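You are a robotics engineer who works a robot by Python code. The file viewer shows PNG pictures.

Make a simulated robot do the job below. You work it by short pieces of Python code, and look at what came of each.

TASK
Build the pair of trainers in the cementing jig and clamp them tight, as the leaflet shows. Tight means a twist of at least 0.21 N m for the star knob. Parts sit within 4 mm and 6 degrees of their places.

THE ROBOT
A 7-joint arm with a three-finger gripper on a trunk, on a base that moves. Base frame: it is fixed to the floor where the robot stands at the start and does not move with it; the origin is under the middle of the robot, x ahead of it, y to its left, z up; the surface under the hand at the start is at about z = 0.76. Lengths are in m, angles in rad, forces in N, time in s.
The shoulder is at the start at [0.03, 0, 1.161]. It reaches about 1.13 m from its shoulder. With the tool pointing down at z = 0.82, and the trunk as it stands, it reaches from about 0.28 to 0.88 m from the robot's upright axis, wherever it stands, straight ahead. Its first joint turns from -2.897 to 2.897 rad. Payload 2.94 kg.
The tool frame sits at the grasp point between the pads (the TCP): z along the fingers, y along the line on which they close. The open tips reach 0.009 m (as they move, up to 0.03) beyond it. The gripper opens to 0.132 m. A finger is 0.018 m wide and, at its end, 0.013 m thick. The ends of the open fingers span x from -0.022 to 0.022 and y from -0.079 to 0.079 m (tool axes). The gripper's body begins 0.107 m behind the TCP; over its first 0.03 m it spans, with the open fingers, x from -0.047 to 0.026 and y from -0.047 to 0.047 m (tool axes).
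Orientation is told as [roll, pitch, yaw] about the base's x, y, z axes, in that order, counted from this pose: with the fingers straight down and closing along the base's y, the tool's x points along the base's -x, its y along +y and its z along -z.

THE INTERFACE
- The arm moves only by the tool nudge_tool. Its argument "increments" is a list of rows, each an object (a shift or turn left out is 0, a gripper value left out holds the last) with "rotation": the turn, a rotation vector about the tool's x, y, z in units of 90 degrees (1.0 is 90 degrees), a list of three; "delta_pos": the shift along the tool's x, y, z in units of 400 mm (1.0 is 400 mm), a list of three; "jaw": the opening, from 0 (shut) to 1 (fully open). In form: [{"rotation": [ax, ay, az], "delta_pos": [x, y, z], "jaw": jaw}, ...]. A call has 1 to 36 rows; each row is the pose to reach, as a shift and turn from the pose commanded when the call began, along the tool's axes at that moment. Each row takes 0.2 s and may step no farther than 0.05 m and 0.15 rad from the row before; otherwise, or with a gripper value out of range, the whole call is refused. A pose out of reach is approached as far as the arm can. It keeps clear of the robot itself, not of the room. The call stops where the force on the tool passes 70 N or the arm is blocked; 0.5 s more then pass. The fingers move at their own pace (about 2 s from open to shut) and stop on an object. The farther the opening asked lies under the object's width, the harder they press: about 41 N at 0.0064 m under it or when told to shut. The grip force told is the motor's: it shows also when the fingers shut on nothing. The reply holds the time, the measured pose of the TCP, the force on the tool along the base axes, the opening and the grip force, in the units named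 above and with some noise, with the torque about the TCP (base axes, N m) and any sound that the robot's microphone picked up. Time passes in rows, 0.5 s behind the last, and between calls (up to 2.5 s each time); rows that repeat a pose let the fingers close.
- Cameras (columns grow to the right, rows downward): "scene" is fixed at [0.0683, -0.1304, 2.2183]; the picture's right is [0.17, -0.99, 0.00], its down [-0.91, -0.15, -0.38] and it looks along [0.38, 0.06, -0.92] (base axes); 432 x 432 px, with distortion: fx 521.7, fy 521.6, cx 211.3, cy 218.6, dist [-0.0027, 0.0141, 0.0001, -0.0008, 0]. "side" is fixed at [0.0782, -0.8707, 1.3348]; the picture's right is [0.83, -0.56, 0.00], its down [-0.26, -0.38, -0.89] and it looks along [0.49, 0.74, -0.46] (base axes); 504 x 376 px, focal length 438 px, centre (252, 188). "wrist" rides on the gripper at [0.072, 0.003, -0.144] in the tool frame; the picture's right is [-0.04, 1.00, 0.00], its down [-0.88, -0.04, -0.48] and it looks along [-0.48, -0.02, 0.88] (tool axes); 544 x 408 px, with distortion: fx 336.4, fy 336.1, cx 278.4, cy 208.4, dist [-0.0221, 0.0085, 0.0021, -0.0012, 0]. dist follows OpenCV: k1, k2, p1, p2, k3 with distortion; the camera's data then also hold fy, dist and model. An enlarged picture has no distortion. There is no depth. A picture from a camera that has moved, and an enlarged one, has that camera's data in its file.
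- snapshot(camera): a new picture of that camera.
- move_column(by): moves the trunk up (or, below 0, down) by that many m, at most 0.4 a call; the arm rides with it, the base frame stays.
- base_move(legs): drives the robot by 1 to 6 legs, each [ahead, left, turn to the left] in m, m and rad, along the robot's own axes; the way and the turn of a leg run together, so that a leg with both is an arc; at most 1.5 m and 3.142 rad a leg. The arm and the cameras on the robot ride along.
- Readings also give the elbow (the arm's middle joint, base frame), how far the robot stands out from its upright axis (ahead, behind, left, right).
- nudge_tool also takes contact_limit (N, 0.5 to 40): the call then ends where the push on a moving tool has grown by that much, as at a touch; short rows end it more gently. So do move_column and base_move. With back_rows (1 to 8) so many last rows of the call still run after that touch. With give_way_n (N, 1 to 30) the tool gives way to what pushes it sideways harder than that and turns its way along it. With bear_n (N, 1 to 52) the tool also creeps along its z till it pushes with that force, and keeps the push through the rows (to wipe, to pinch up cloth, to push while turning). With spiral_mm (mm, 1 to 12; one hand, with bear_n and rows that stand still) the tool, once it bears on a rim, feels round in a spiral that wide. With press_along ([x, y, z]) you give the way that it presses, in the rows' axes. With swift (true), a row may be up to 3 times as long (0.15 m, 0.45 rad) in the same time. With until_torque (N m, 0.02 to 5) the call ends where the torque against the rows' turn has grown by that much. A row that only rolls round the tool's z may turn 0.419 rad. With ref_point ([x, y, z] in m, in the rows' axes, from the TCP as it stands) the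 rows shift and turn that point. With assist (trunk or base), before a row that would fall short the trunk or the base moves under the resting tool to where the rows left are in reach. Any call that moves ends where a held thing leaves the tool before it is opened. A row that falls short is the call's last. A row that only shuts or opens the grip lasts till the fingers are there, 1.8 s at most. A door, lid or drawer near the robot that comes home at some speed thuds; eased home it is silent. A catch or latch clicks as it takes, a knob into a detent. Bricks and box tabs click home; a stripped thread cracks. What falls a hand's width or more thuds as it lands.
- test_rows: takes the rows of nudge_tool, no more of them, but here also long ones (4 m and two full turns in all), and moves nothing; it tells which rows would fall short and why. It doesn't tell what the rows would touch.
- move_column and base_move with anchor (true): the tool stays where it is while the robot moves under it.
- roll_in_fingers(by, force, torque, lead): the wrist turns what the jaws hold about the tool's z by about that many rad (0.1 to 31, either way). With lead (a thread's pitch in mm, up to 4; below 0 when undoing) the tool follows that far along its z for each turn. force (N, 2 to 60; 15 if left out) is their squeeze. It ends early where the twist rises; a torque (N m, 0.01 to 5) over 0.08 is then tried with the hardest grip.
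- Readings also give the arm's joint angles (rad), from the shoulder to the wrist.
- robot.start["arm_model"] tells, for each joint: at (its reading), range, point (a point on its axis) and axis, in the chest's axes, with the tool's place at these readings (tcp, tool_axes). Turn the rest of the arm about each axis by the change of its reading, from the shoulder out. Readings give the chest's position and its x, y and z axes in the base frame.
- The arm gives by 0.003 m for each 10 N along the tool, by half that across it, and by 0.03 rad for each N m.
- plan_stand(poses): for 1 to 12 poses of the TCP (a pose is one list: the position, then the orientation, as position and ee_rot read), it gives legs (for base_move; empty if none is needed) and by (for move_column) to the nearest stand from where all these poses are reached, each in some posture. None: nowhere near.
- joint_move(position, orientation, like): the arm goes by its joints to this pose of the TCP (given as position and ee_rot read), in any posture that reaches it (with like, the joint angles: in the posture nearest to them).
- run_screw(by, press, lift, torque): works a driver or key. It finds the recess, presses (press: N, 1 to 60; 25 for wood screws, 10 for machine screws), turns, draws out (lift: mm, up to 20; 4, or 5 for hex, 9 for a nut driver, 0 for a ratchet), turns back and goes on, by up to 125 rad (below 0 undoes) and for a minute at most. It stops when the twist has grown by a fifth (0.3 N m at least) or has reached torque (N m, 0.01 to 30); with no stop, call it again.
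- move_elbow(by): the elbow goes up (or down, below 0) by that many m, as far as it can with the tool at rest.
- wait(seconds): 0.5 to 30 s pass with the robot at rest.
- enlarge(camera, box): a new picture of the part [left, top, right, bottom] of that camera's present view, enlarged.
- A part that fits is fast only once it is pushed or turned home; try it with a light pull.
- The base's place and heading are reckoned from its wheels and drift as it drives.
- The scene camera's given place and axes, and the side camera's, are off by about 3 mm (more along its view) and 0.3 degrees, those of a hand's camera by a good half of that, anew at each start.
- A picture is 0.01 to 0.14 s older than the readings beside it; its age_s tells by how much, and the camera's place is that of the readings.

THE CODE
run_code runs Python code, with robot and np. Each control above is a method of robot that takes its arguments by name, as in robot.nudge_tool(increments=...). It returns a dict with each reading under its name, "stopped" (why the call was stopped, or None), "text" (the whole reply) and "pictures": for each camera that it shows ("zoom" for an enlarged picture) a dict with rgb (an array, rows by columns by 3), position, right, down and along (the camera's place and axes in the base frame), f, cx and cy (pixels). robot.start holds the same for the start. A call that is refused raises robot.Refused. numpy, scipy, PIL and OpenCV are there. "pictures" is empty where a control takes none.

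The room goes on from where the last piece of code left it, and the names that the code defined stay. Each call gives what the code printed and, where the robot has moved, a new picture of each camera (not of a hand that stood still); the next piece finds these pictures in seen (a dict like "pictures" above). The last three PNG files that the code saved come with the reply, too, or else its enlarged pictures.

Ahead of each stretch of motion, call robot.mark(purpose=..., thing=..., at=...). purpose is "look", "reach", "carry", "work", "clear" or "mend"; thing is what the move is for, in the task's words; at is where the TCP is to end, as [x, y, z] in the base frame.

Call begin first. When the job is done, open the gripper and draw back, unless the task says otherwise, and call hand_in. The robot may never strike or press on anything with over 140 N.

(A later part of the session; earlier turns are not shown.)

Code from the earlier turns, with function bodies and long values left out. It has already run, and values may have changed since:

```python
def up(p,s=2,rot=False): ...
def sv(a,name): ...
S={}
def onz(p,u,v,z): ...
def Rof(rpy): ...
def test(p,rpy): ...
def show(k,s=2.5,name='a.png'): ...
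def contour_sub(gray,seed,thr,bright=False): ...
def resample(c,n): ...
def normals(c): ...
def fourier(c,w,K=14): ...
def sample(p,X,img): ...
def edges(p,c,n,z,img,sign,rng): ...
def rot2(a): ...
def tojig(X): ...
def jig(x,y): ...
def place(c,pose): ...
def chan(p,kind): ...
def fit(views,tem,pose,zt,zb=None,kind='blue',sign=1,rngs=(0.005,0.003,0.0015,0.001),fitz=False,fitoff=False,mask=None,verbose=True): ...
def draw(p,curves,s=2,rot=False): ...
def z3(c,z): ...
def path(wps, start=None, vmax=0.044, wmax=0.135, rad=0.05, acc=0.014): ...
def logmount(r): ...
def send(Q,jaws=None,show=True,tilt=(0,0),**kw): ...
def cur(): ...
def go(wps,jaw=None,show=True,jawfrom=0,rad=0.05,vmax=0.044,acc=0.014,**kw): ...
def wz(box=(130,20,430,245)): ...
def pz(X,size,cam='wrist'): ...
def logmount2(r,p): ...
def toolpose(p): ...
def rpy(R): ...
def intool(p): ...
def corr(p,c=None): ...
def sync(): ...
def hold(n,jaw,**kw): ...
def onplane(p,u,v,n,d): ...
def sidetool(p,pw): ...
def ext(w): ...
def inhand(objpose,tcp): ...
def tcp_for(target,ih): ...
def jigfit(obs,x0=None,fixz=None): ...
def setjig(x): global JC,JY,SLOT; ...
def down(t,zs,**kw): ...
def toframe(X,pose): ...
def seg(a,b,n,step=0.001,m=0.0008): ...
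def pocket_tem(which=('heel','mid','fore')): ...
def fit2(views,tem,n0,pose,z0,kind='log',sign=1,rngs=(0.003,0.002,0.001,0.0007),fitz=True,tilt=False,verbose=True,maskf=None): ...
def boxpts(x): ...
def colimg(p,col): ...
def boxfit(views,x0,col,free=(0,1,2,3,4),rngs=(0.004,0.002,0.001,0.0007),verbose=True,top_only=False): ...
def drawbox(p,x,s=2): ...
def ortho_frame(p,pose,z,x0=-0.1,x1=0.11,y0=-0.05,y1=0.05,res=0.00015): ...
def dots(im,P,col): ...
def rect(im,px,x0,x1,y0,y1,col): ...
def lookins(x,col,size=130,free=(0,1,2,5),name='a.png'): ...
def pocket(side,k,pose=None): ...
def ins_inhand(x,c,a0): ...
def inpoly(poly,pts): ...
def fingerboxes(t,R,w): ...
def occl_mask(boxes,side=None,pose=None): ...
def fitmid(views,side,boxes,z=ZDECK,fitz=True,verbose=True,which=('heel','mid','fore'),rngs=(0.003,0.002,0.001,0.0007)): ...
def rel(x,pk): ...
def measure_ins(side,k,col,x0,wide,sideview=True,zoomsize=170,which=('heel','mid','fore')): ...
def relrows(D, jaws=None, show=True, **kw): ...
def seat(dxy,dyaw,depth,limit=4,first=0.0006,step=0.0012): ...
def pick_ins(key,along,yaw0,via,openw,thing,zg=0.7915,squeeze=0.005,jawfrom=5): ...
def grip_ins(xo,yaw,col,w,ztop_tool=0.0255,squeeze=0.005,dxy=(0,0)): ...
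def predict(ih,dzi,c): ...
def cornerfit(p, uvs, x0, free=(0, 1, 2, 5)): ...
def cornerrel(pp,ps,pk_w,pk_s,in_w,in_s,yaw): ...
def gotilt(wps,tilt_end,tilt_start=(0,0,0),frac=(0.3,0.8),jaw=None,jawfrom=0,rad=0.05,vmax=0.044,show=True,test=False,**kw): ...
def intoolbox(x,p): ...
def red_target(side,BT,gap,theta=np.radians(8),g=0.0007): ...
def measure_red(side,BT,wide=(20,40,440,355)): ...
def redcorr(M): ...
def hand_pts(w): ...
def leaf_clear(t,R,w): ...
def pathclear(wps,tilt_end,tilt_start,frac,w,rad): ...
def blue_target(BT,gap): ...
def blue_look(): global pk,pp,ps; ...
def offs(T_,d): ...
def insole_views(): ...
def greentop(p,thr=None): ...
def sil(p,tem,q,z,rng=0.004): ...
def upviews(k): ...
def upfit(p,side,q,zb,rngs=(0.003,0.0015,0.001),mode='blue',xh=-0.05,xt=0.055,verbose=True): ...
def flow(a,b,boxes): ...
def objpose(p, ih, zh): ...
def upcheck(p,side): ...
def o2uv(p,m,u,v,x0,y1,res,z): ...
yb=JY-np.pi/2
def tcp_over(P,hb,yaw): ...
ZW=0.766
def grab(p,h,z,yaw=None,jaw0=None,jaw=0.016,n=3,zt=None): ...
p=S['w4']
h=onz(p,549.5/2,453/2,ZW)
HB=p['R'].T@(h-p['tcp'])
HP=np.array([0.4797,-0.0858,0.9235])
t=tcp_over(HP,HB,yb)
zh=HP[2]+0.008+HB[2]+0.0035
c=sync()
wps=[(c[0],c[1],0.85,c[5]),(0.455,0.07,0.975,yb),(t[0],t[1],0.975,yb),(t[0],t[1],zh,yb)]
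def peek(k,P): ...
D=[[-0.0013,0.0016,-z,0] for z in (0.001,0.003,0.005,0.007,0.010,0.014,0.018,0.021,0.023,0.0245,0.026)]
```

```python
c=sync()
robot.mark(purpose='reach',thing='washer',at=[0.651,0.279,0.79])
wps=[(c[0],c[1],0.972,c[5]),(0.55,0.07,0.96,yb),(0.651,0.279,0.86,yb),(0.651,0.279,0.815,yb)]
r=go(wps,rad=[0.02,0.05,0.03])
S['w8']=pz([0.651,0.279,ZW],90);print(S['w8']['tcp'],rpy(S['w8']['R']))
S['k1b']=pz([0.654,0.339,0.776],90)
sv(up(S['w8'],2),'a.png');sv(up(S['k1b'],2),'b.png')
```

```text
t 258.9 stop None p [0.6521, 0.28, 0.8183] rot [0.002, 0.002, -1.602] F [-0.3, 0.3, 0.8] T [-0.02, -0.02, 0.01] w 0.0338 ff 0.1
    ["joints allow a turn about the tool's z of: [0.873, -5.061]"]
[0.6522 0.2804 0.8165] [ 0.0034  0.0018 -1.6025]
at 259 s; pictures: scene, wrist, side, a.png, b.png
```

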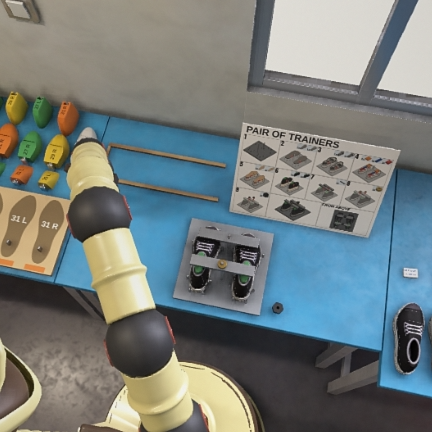

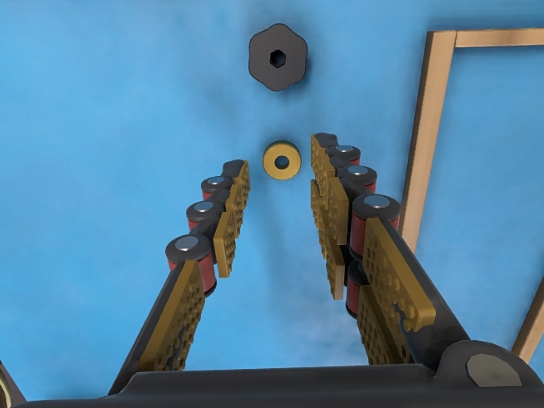

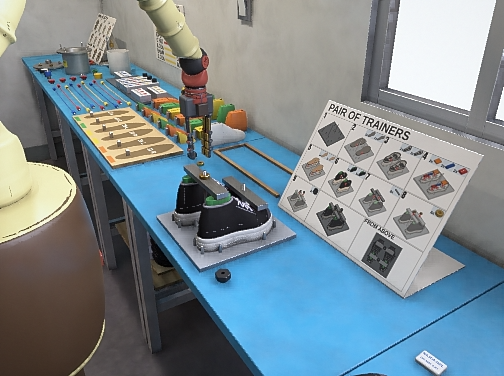

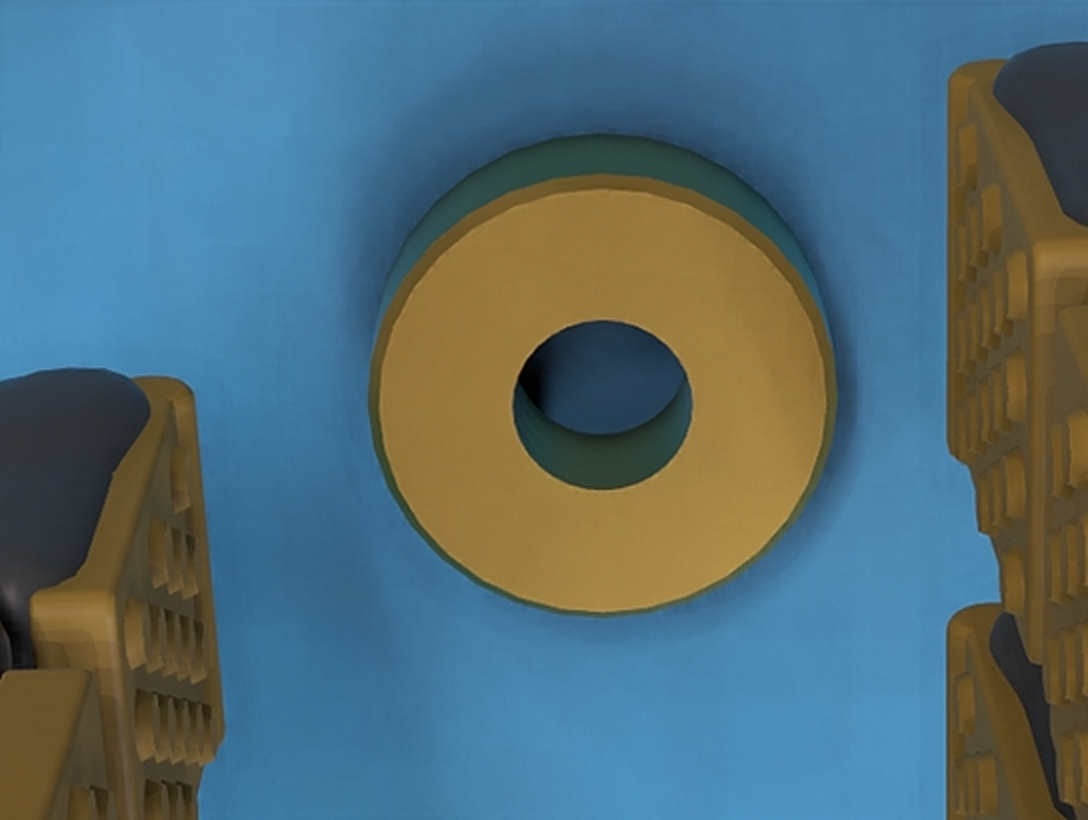

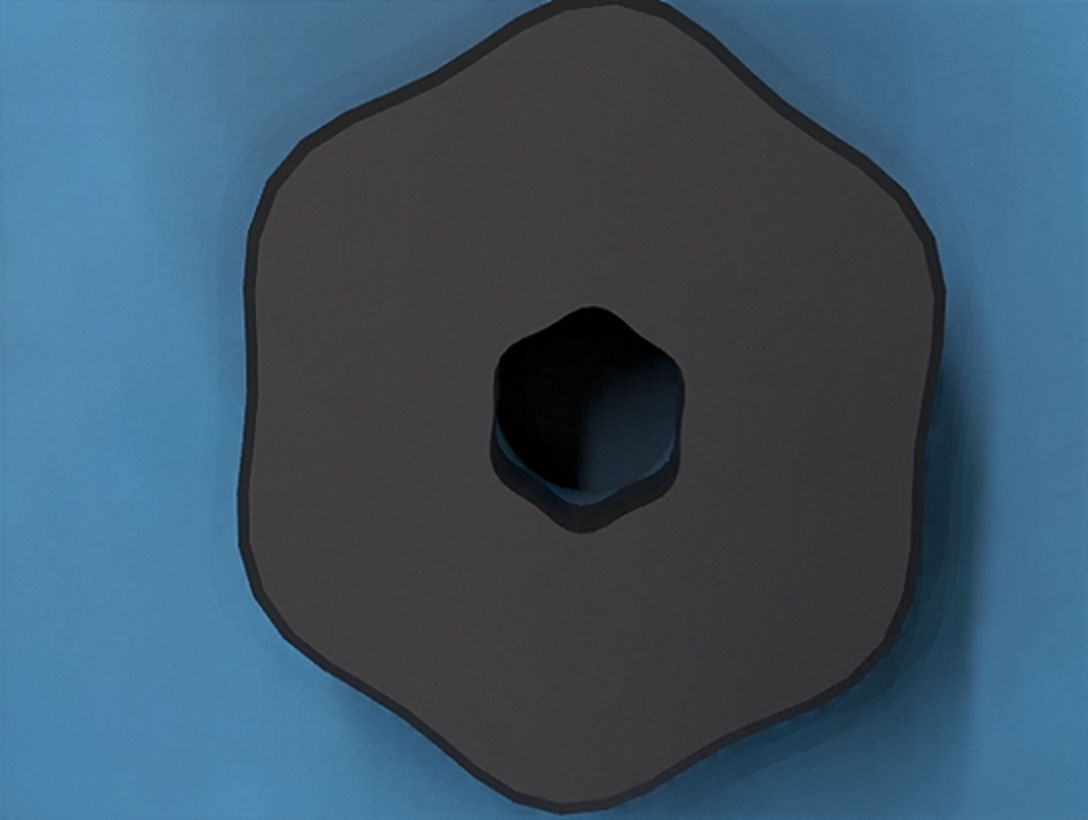

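```python
p=S['w8'];h=onz(p,602.5/2,405/2,ZW);print(h,np.linalg.norm(onz(p,513/2,202,ZW)-onz(p,692/2,202,ZW)))
r=grab(p,h,0.7895,jaw0=None,jaw=0.017,n=4)
S['w9']=corr(wz((235,135,325,203)));print(S['w9']['tcp'],rpy(S['w9']['R']))
sv(up(S['w9'],2),'a.png')
```

```text
[0.6536 0.2793 0.766 ] 0.009125837389738649
d [ 0.0014 -0.0011  0.    ] -0.027881468730845627
t 261.7 stop None p [0.6516, 0.2775, 0.7899] rot [-0.001, -0.002, -1.602] F [0.0, -0.1, 0.3] T [0.01, -0.02, 0.01] w 0.0224 ff 23.7
    ['mean force: [0.12, 0.21, 0.11]', "joints allow a turn about the tool's z of: [0.873, -5.061]"]
[0.6524 0.2791 0.7886] [ 0.0008 -0.0014 -1.6013]
at 262 s; pictures: scene, wrist, side, a.png
```

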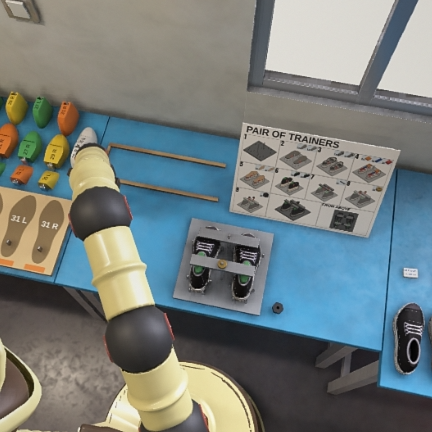

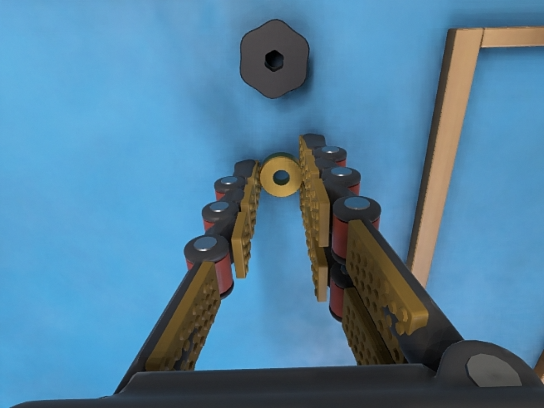

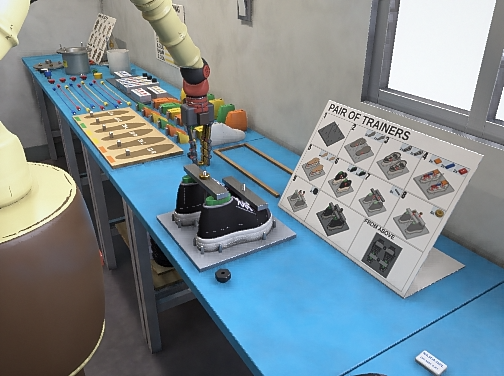

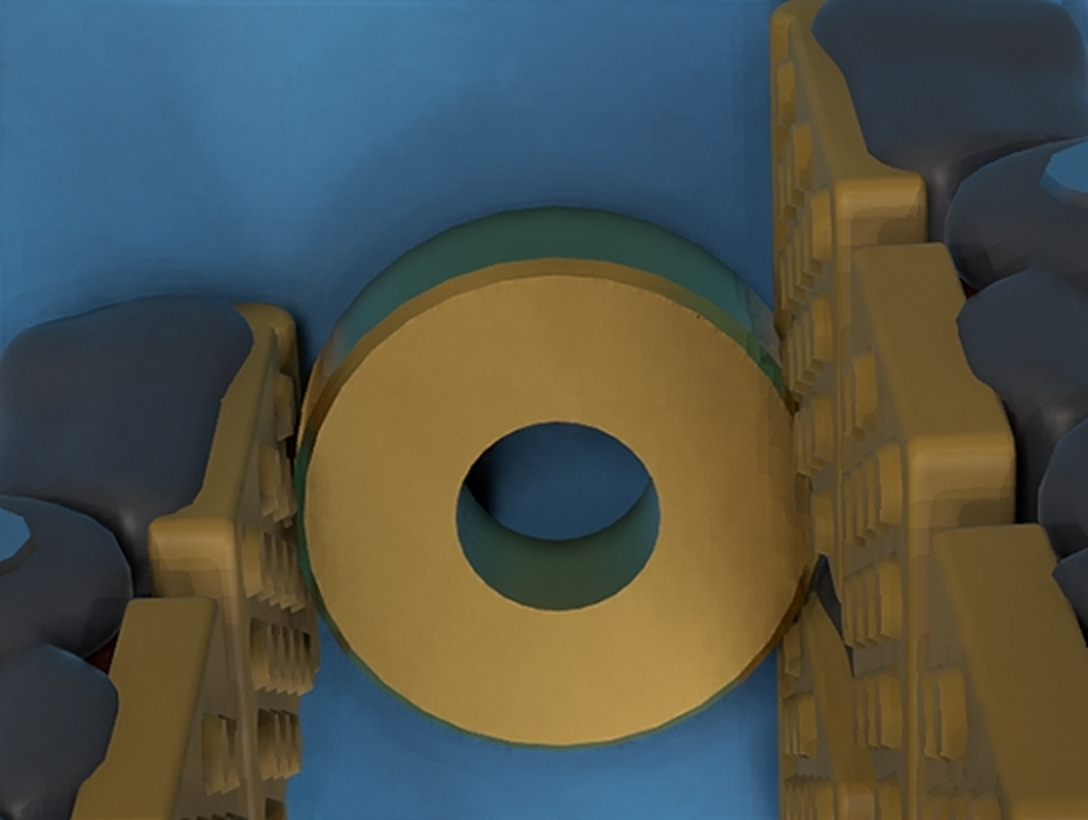

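```python
p=S['w9'];h=onz(p,558.5/2,515/2,ZW);HB=p['R'].T@(h-p['tcp']);print(HB)
S['k1c2']=pz([0.654,0.339,0.776],110)
TP=np.array([0.5798,-0.0892,0.864]);HP[2]=0.9215
t=tcp_over(TP,HB,yb);zh=TP[2]+0.008+HB[2]+0.0045;print(t,zh)
c=sync()
robot.mark(purpose='carry',thing='washer',at=[t[0],t[1],0.878])
wps=[(c[0],c[1],0.84,c[5]),(0.60,0.08,0.92,yb),(t[0],t[1],0.92,yb),(t[0],t[1],zh,yb)]
r=go(wps,rad=[0.03,0.05,0.015])
peek('w10',TP)
```

```text
[0.0008 0.0007 0.0226]
[ 0.5791 -0.09  ] 0.8990966482058846
t 265.0 stop None p [0.5782, -0.0904, 0.8979] rot [-0.005, 0.001, -1.612] F [0.2, -0.2, -0.2] T [0.02, 0.02, -0.03] w 0.0224 ff 23.6
    ["joints allow a turn about the tool's z of: [1.396, -4.538]"]
[ 0.577  -0.0909  0.8988] [-0.0003  0.0024 -1.6107]
at 265 s; pictures: scene, wrist, side, a.png, b.png
```

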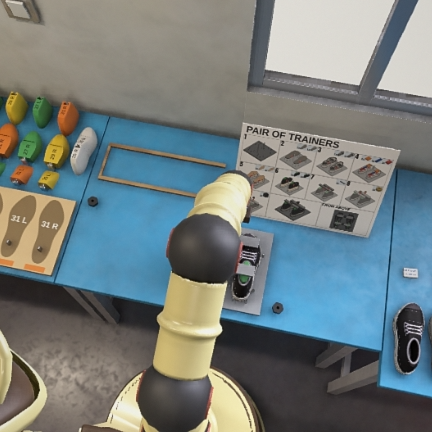

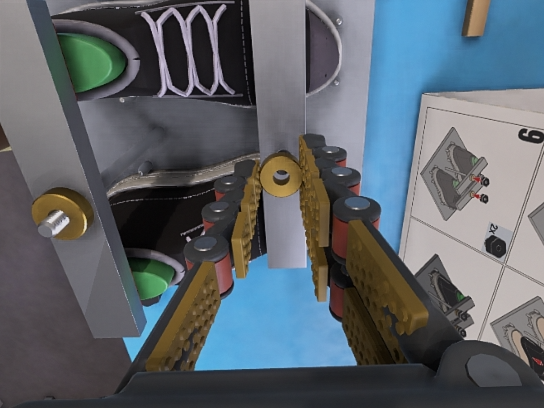

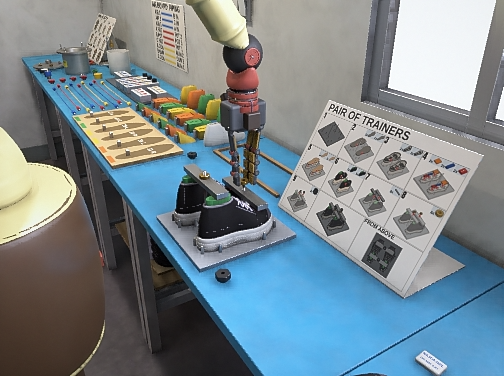

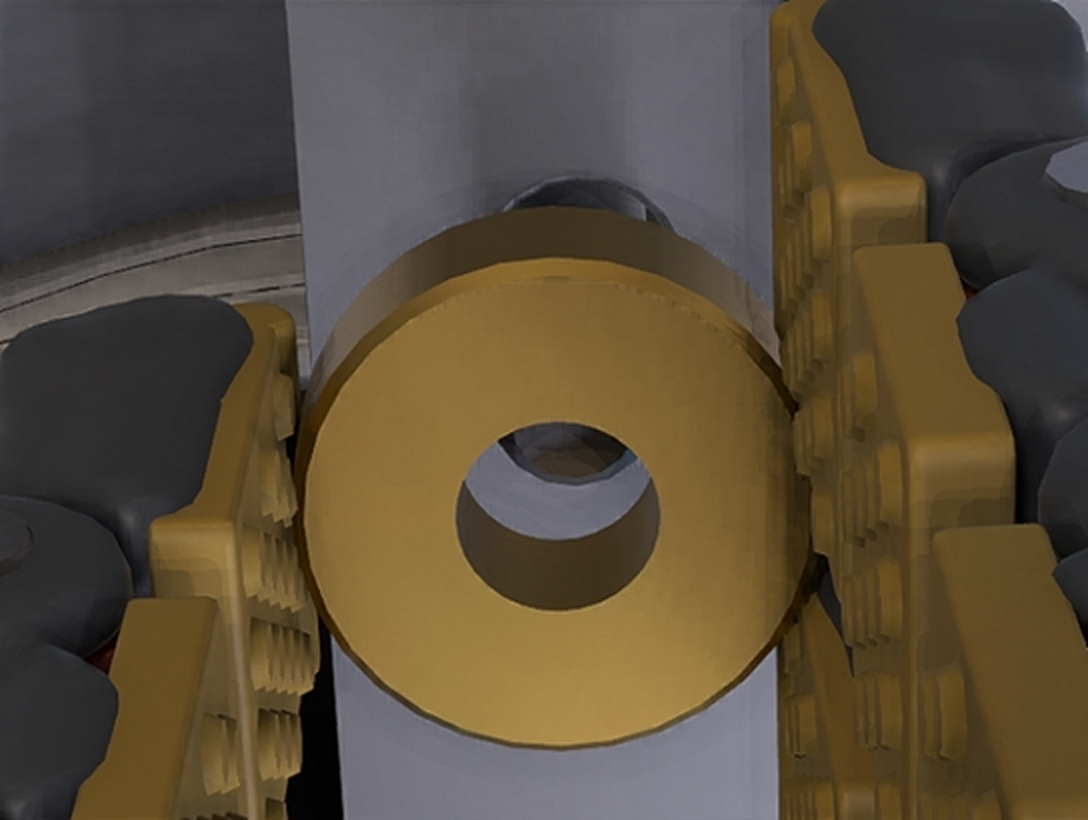

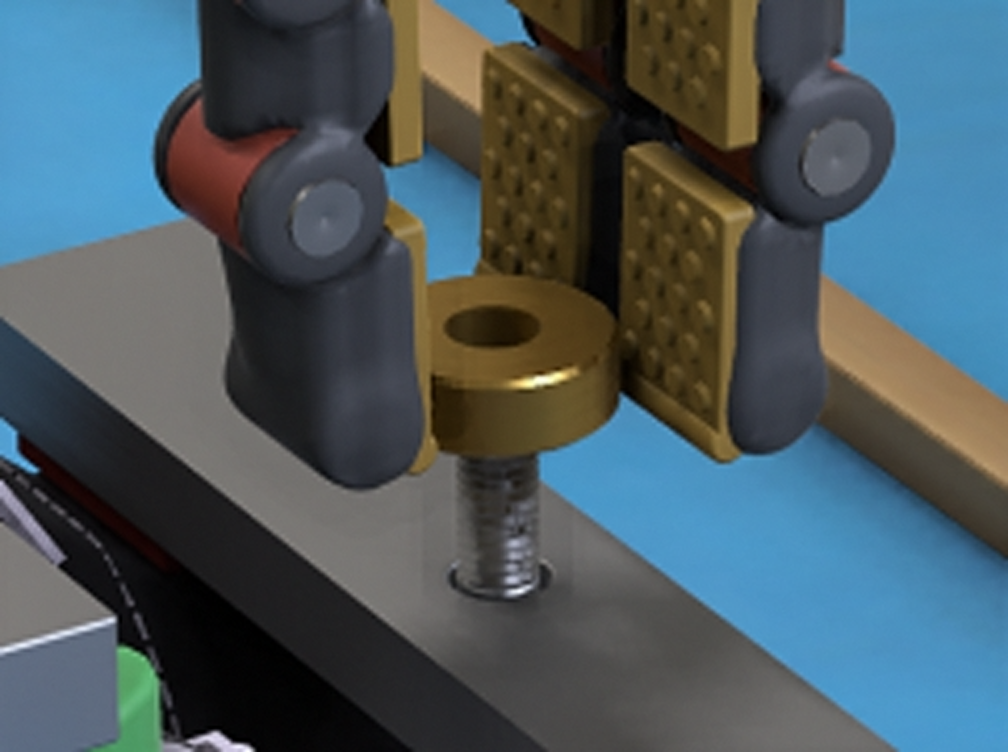

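```python
D=[[0.0004,0.0007,-z,0] for z in (0.0008,0.0025,0.0045,0.007,0.010,0.014,0.017,0.019,0.0205,0.022,0.0235)]
r=relrows(D,contact_limit=7)
peek('w11',TP)
```

```text
t 268.0 stop stopped in row 11: the force on the tool changed by as much as was asked; the commanded pose now lies on the row's line, as far along as the tool got p [0.5799, -0.0907, 0.879] rot [-0.003, 0.001, -1.612] F [-1.2, -0.4, 2.0] T [-0.04, 0.01, -0.01] w 0.0224 ff 23.6
    ["joints allow a turn about the tool's z of: [1.396, -4.538]", "stopped in row 11: the force on the tool changed by as much as was asked; the commanded pose now lies on the row's line, as far along as the tool got"]
[ 0.5792 -0.0899  0.8791] [-0.0012  0.0033 -1.6098]
at 268 s; pictures: scene, wrist, side, a.png, b.png
```

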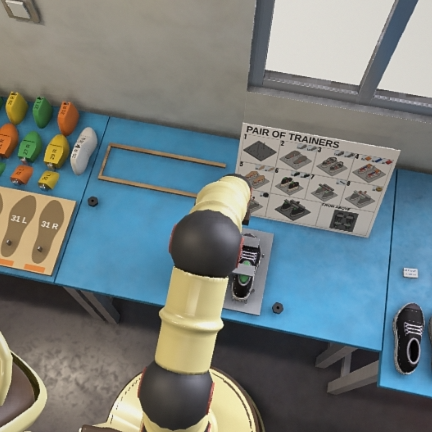

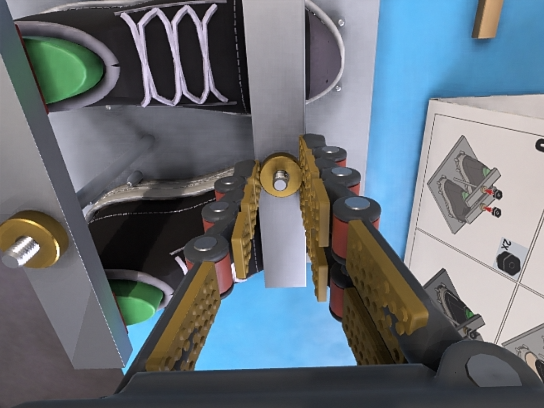

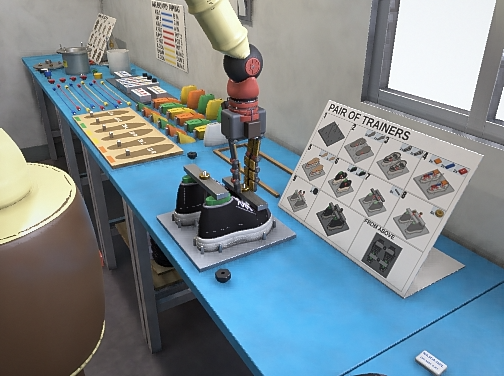

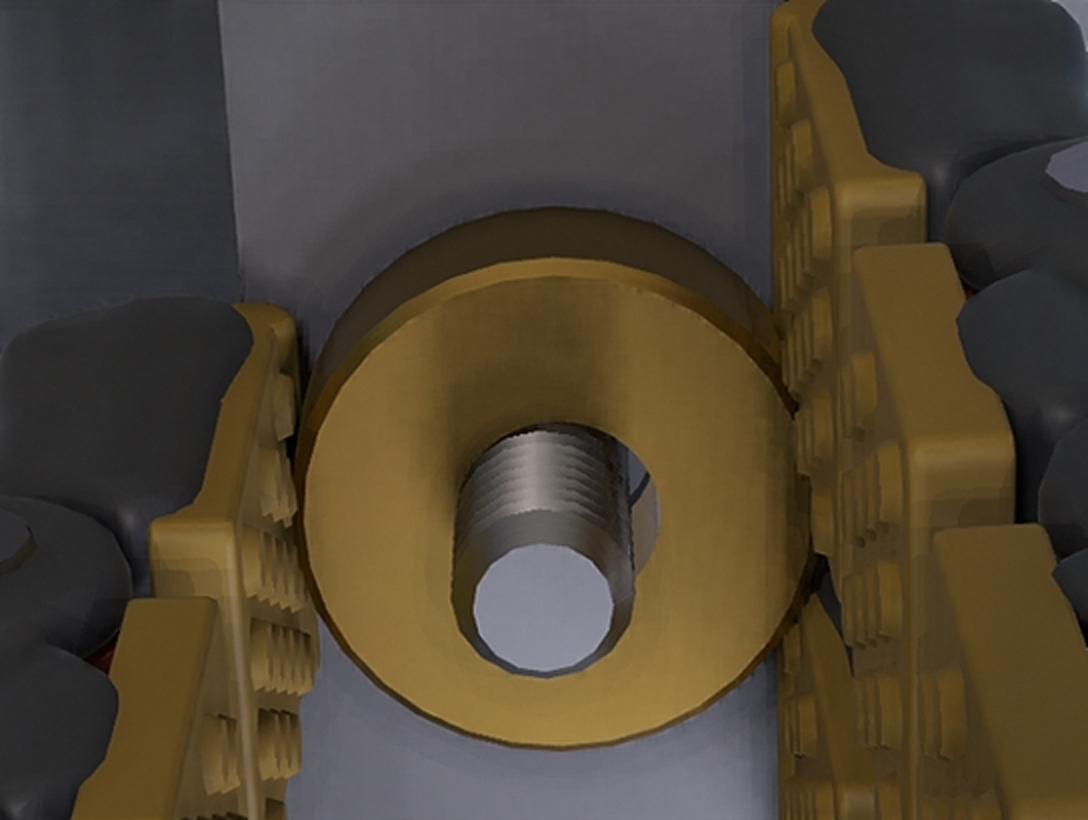

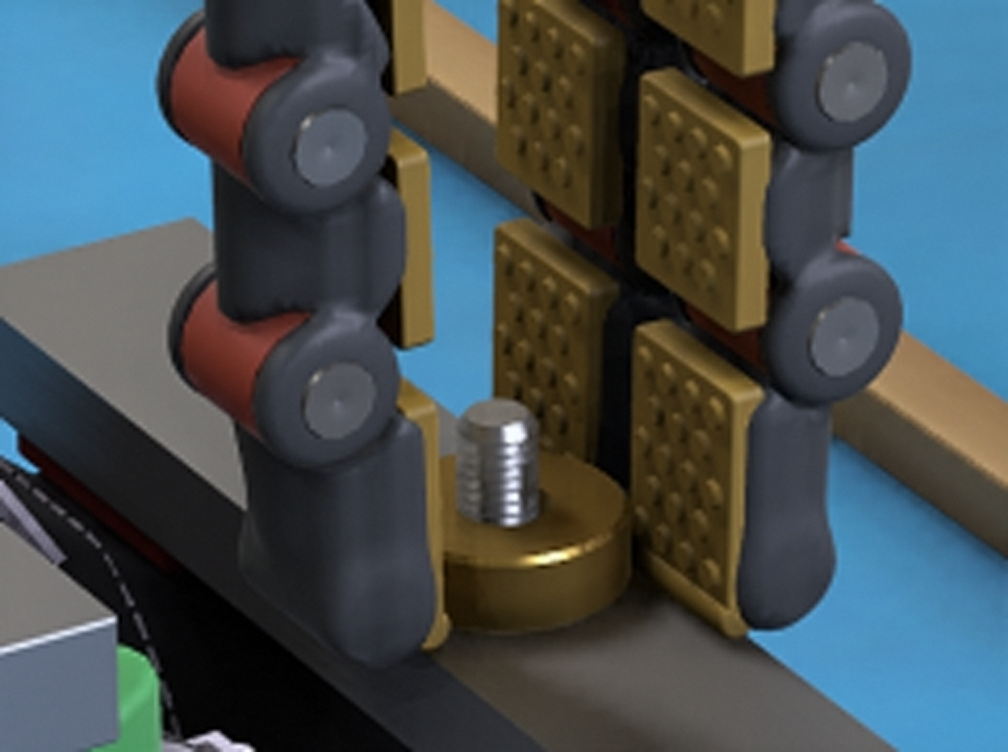

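```python
robot.mark(purpose='clear',thing='washer',at=[0.5795,-0.09,0.92])
r=relrows([[-0.0003,0,-0.0005,0]]*2,0.040)
peek('w12',TP)
ZK=0.7765
th=np.linspace(0,2*np.pi,180,endpoint=False)
def knobfit(p,c0,z=ZK,ret=False,r0=0.0150):
    # outline of the top face on the far side; returns centre, corner direction
    c=np.array(c0[:2],float);img=chan(p,'log')
    for it in range(3):
        n=np.stack([np.cos(th),np.sin(th)],1)
        d,w=edges(p,c+n*r0,n,np.full(180,z),img,1,0.0035)
        v=p['position'][:2]-c;m=(n@v/np.linalg.norm(v)<0.25)|(np.linalg.norm(v)<0.015)
        A=np.stack([np.ones(180),n[:,0],n[:,1],np.cos(6*th),np.sin(6*th)],1);W=m*np.clip(w/np.median(w[m]),0,1)
        ww=W.copy()
        for i in range(10):
            x=np.linalg.lstsq(A*ww[:,None],d*ww,rcond=None)[0];e=A@x-d;ww=W/(1+(e/0.0004)**2)
        c+=x[1:3]
    a=np.arctan2(x[4],x[3])/6
    print('knob',c,'r %.4f amp %.4f ang %.3f rms %.2f'%(r0+x[0],np.hypot(x[3],x[4]),a,1000*np.sqrt(np.mean(e[ww>0.3]**2))))
    return c,a
for k in ('k2c','knobR_w1'): knobfit(S[k],[0.4219,-0.2521])
for k in ('k1c','k1b','k1c2','k1a'): knobfit(S[k],[0.654,0.339])
p=S['hp_s'];zs=np.arange(0.906,0.9215,0.00002);dv=p['position'][:2]-HP[:2];dv/=np.linalg.norm(dv)
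Xs=np.c_[np.tile(np.array([0.478,-0.0852])+dv*0.004,(len(zs),1)),zs];v,ok=sample(p,Xs,chan(p,'gray'));v=v-v.mean()
fs=np.arange(0.8,2.5,0.01);print('pitch',fs[np.argmax([abs(np.sum(v*np.exp(2j*np.pi*zs*1000/f))) for f in fs])])
```

```text
t 269.1 stop None p [0.5783, -0.091, 0.8792] rot [-0.005, -0.001, -1.612] F [0.1, -0.4, 0.7] T [-0.02, -0.01, 0.0] w 0.0394 ff 0.1
    ["joints allow a turn about the tool's z of: [1.396, -4.538]"]
[ 0.5781 -0.09    0.8781] [-0.0036  0.0033 -1.6107]
knob [ 0.4215 -0.2521] r 0.0152 amp 0.0007 ang 0.394 rms 0.07
knob [ 0.422 -0.253] r 0.0152 amp 0.0007 ang 0.397 rms 0.08
knob [0.6527 0.3418] r 0.0152 amp 0.0008 ang 0.374 rms 0.05
knob [0.6555 0.3387] r 0.0152 amp 0.0008 ang 0.372 rms 0.04
knob [0.6542 0.3388] r 0.0151 amp 0.0007 ang 0.371 rms 0.08
knob [0.6534 0.3378] r 0.0151 amp 0.0007 ang 0.370 rms 0.08
pitch 1.2500000000000004
at 269 s; pictures: scene, wrist, side, a.png, b.png
```

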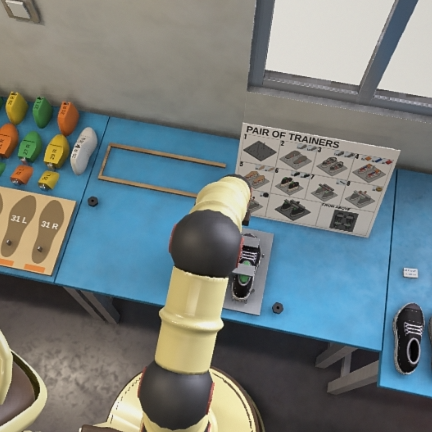

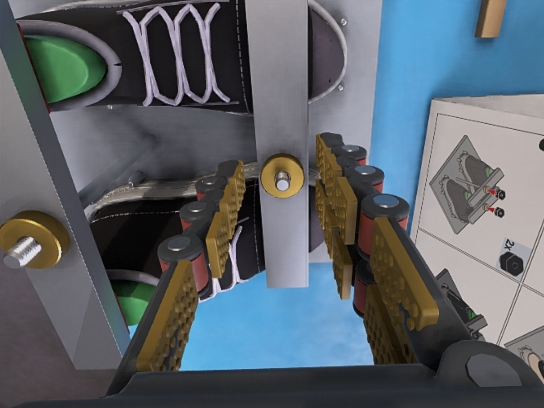

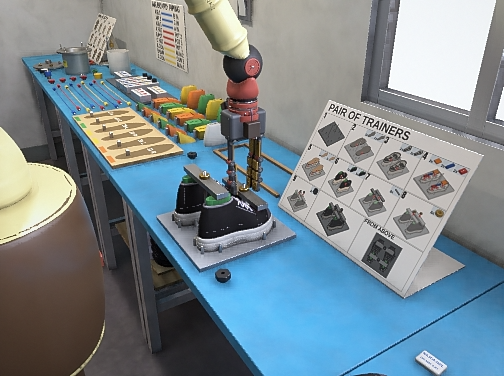

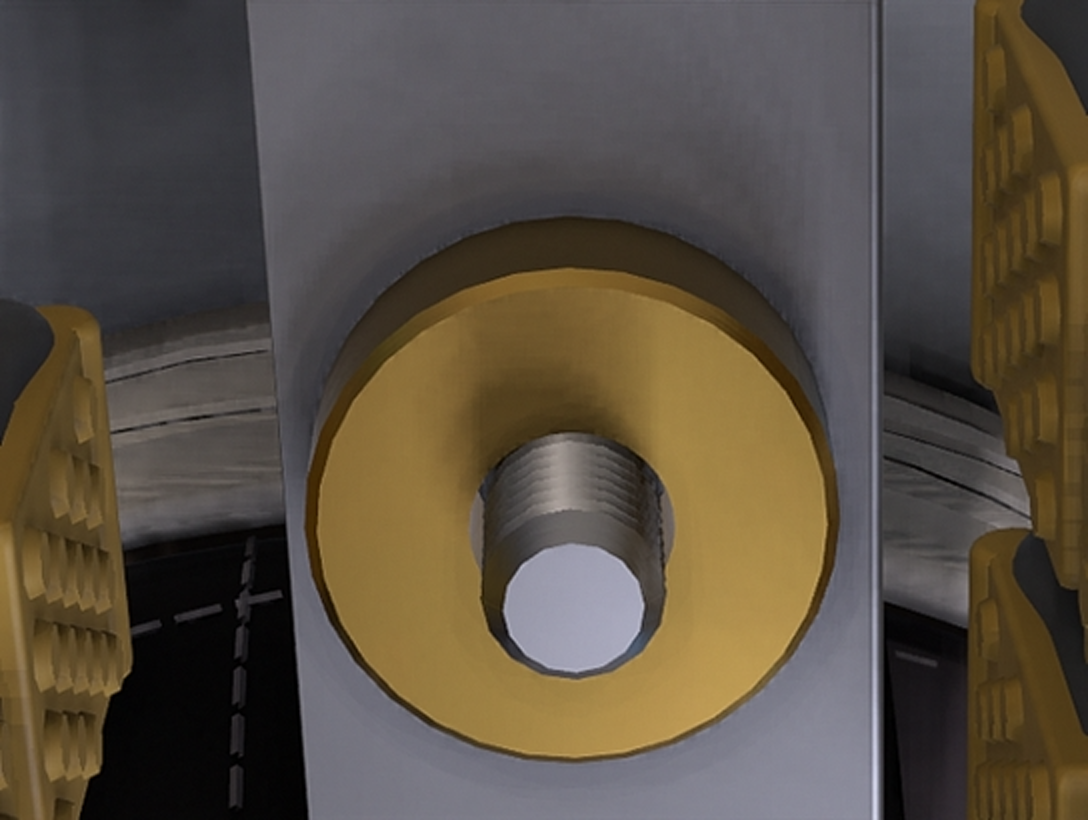

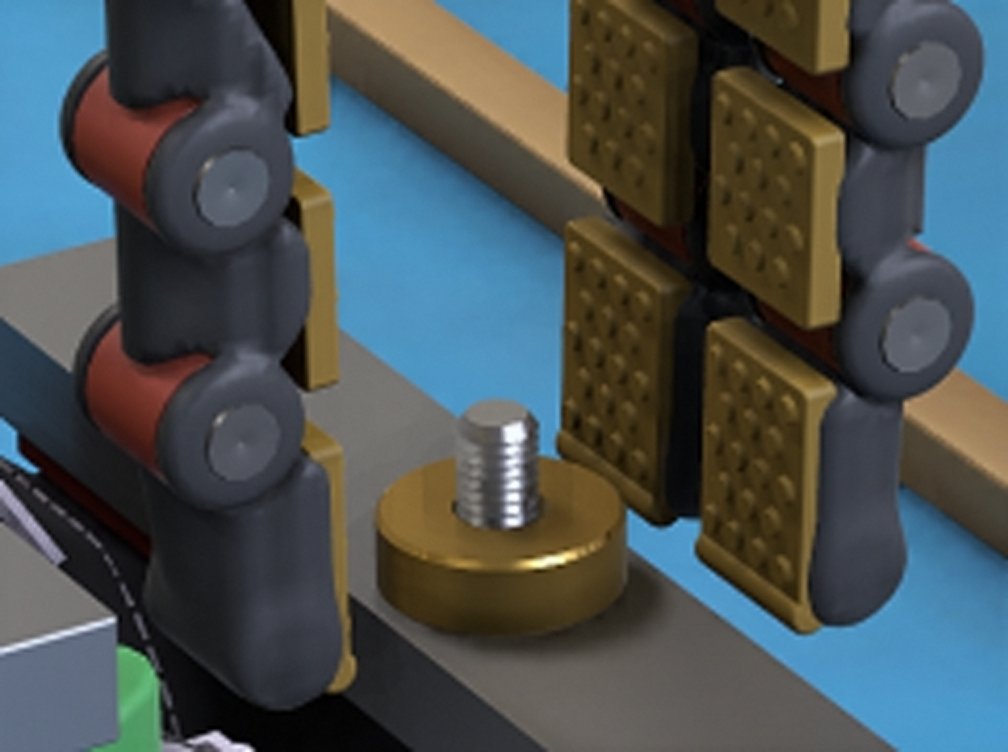

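```python
c=sync()
robot.mark(purpose='reach',thing='star knob',at=[0.4218,-0.2527,0.794])
yk=0.396+np.pi/3
wps=[(c[0],c[1],0.92,c[5]),(0.555,-0.245,0.92,-0.35),(0.4218,-0.2527,0.875,yk-0.25),(0.4218,-0.2527,0.822,yk)]
Q=path(wps,cur(),rad=[0.02,0.06,0.03],wmax=0.145);print(len(Q))
bar=np.array([np.r_[jig(-0.0406+a,b),0.903] for a in(-0.014,0.014) for b in np.linspace(-0.085,0.085,30)])
print([round(1000*np.linalg.norm((hand_pts(0.04)@Rof([0,0,q[3]]).T+q[:3])[:,None]-bar[None],axis=2).min()) for q in Q])
r=send(Q)
S['k3']=pz([0.4218,-0.2527,ZK],100);print(S['k3']['tcp'],rpy(S['k3']['R']))
kc,ka=knobfit(S['k3'],[0.4218,-0.2527])
sv(up(S['k3'],2),'a.png')
```

```text
25
[44, 43, 41, 39, 37, 37, 45, 59, 56, 50, 42, 34, 33, 38, 38, 32, 35, 34, 43, 56, 65, 73, 64, 53, 49]
t 274.6 stop None p [0.4223, -0.2541, 0.821] rot [-0.002, 0.005, 1.443] F [-0.8, 0.1, 0.2] T [-0.01, -0.01, -0.01] w 0.0394 ff 0.1
    ["joints allow a turn about the tool's z of: [4.887, -1.047]"]
[ 0.4218 -0.2538  0.8207] [-0.      0.0039  1.4433]
knob [ 0.4221 -0.2535] r 0.0151 amp 0.0008 ang 0.398 rms 0.02
at 275 s; pictures: scene, wrist, side, a.png
```

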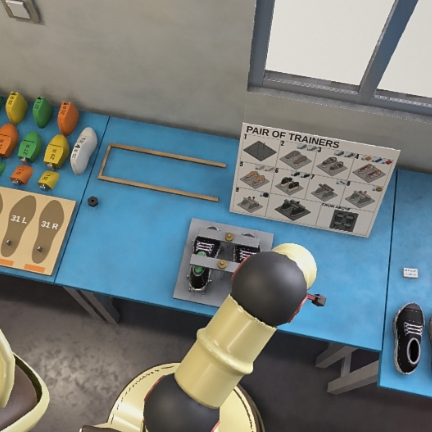

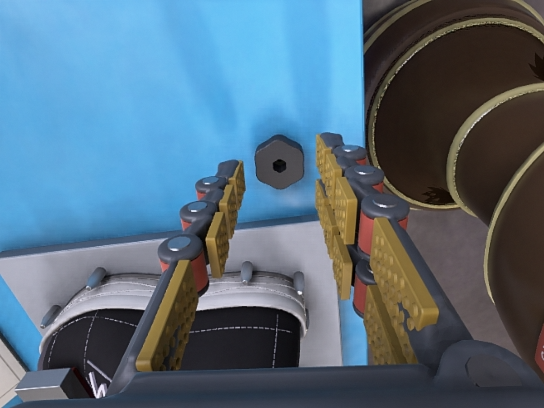

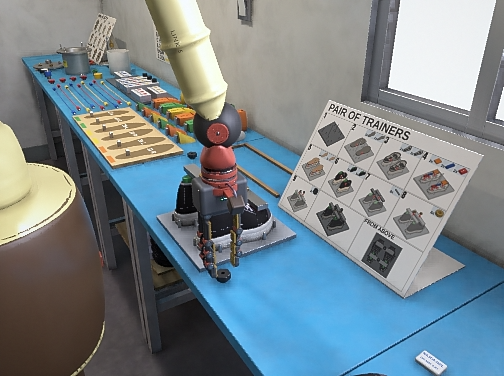

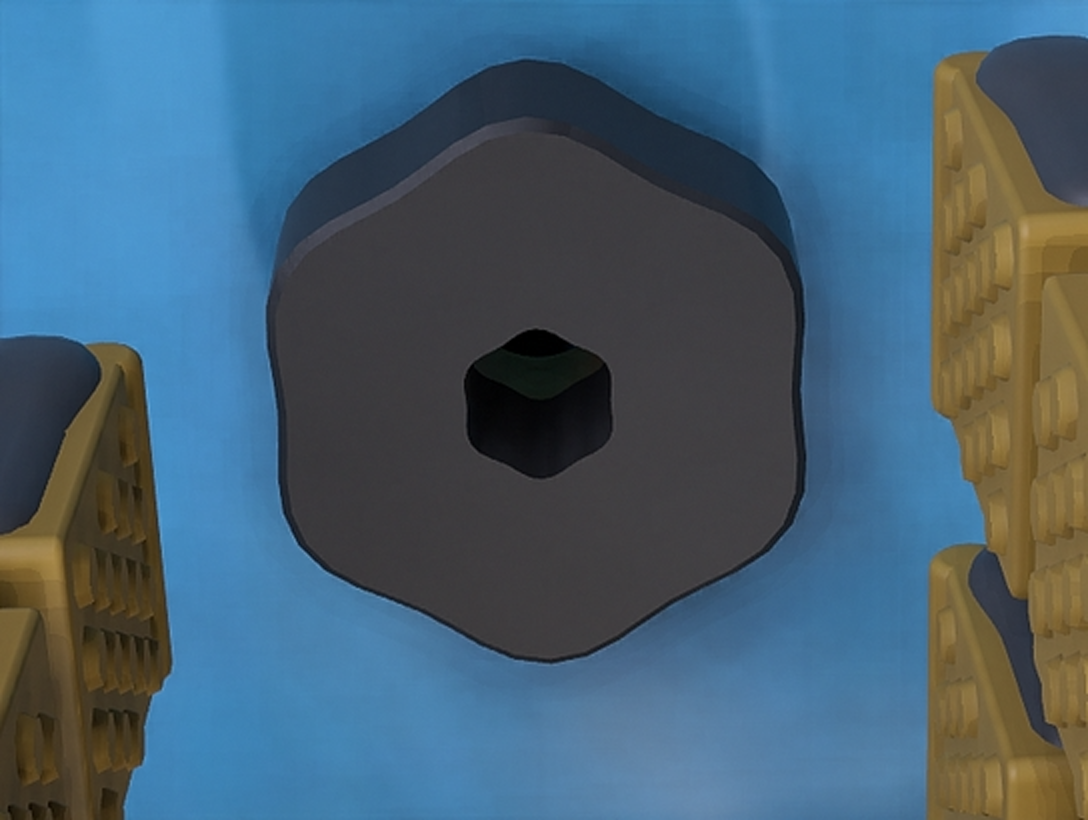

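```python
r=grab(S['k3'],kc,0.7938,yaw=ka+np.pi/3,jaw0=None,jaw=0.0225,n=3)
S['k4']=corr(wz((230,140,330,215)));print(S['k4']['tcp'],rpy(S['k4']['R']))
kc,ka=knobfit(S['k4'],kc);p=S['k4'];HB=p['R'].T@(np.r_[kc,ZK]-p['tcp']);print(HB)
S['k4s']=pz([0.422,-0.2535,0.775],45,'side')
sv(up(S['k4'],2),'a.png');sv(up(S['k4s'],2),'b.png')
```

```text
d [0.0003 0.0004 0.002 ] -0.027057742931143935
t 277.7 stop None p [0.4218, -0.254, 0.795] rot [-0.003, 0.005, 1.439] F [-0.3, 0.1, 2.3] T [-0.03, -0.03, -0.02] w 0.031 ff 39.0
    ['mean force: [0.01, -0.04, 0.41]', "joints allow a turn about the tool's z of: [4.887, -1.047]"]
[ 0.4216 -0.2534  0.7934] [-0.0003  0.0053  1.4398]
knob [ 0.4208 -0.2542] r 0.0155 amp 0.0008 ang 0.398 rms 0.15
[0.0008 0.0006 0.0169]
at 278 s; pictures: scene, wrist, side, a.png, b.png
```

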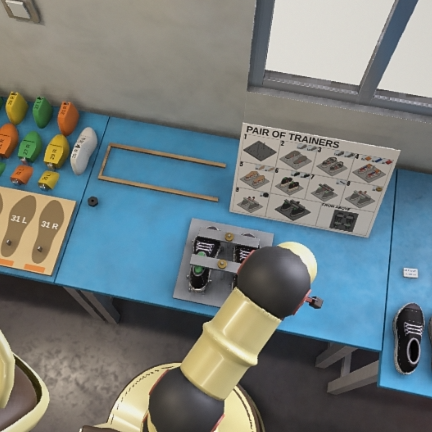

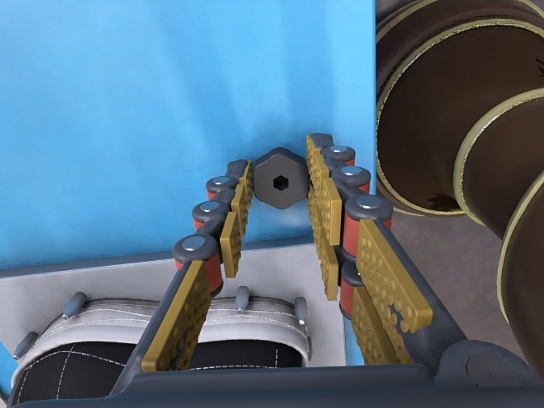

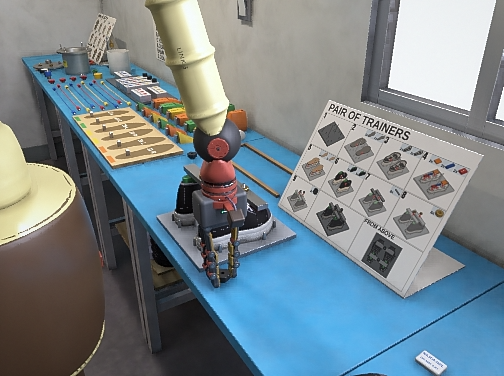

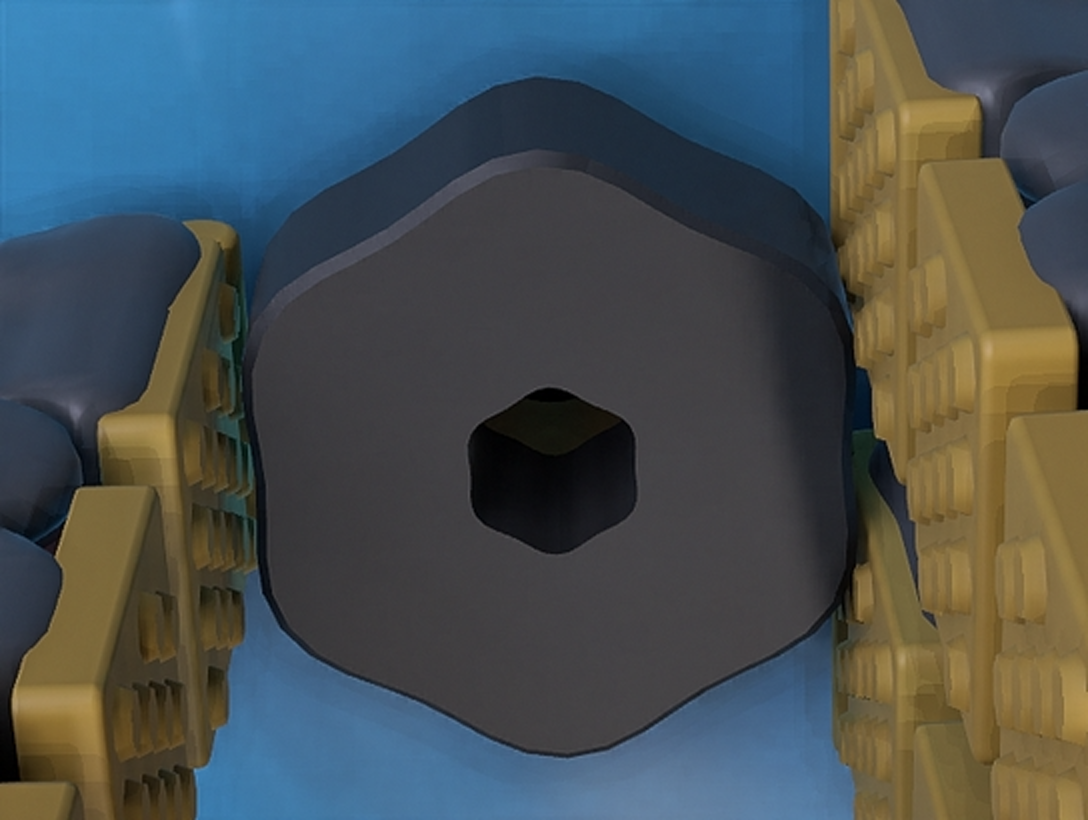

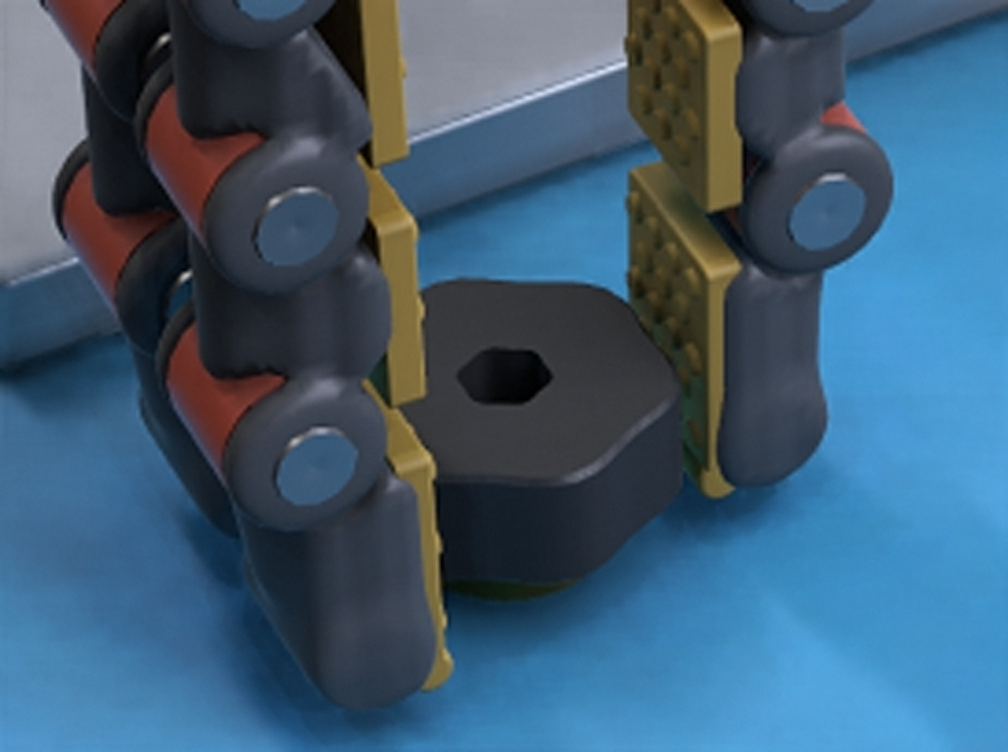

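```python
p=S['k4'];h=onz(p,553/2,470/2,ZK-0.0005);HB=p['R'].T@(h-p['tcp']);print(HB)
HP=np.array([0.4795,-0.0856,0.9215]);yk=1.44
t=tcp_over(HP,HB,yk);zh=0.9625;print(t)
c=sync()
robot.mark(purpose='carry',thing='star knob',at=[t[0],t[1],0.957])
wps=[(c[0],c[1],0.90,c[5]),(0.44,-0.205,0.98,yk),(t[0],t[1],0.98,yk),(t[0],t[1],zh,yk)]
Q=path(wps,cur(),rad=[0.04,0.04,0.015])
print([round(1000*np.linalg.norm((hand_pts(0.031)@Rof([0,0,q[3]]).T+q[:3])[:,None]-bar[None],axis=2).min()) for q in Q])
r=go(wps,rad=[0.04,0.04,0.015])
def peekk(k,P):
    S[k]=corr(wz((220,125,340,215)));S[k+'s']=pz(P+[0,0,0.003],40,'side');print(S[k]['tcp'],rpy(S[k]['R']))
    sv(up(S[k],2),'a.png');sv(up(S[k+'s'],2),'b.png')
peekk('k5',HP)
```

```text
[0.0001 0.0004 0.0174]
[ 0.4799 -0.0856]
[43, 56, 76, 67, 52, 46, 48, 47, 47, 39, 30]
t 280.4 stop None p [0.4805, -0.0838, 0.9643] rot [-0.005, -0.007, 1.44] F [0.7, 0.6, -0.1] T [-0.02, -0.02, -0.01] w 0.031 ff 39.1
    ["joints allow a turn about the tool's z of: [4.363, -1.396]"]
[ 0.4788 -0.0839  0.9625] [-0.0041 -0.0063  1.4404]
at 280 s; pictures: scene, wrist, side, a.png, b.png
```

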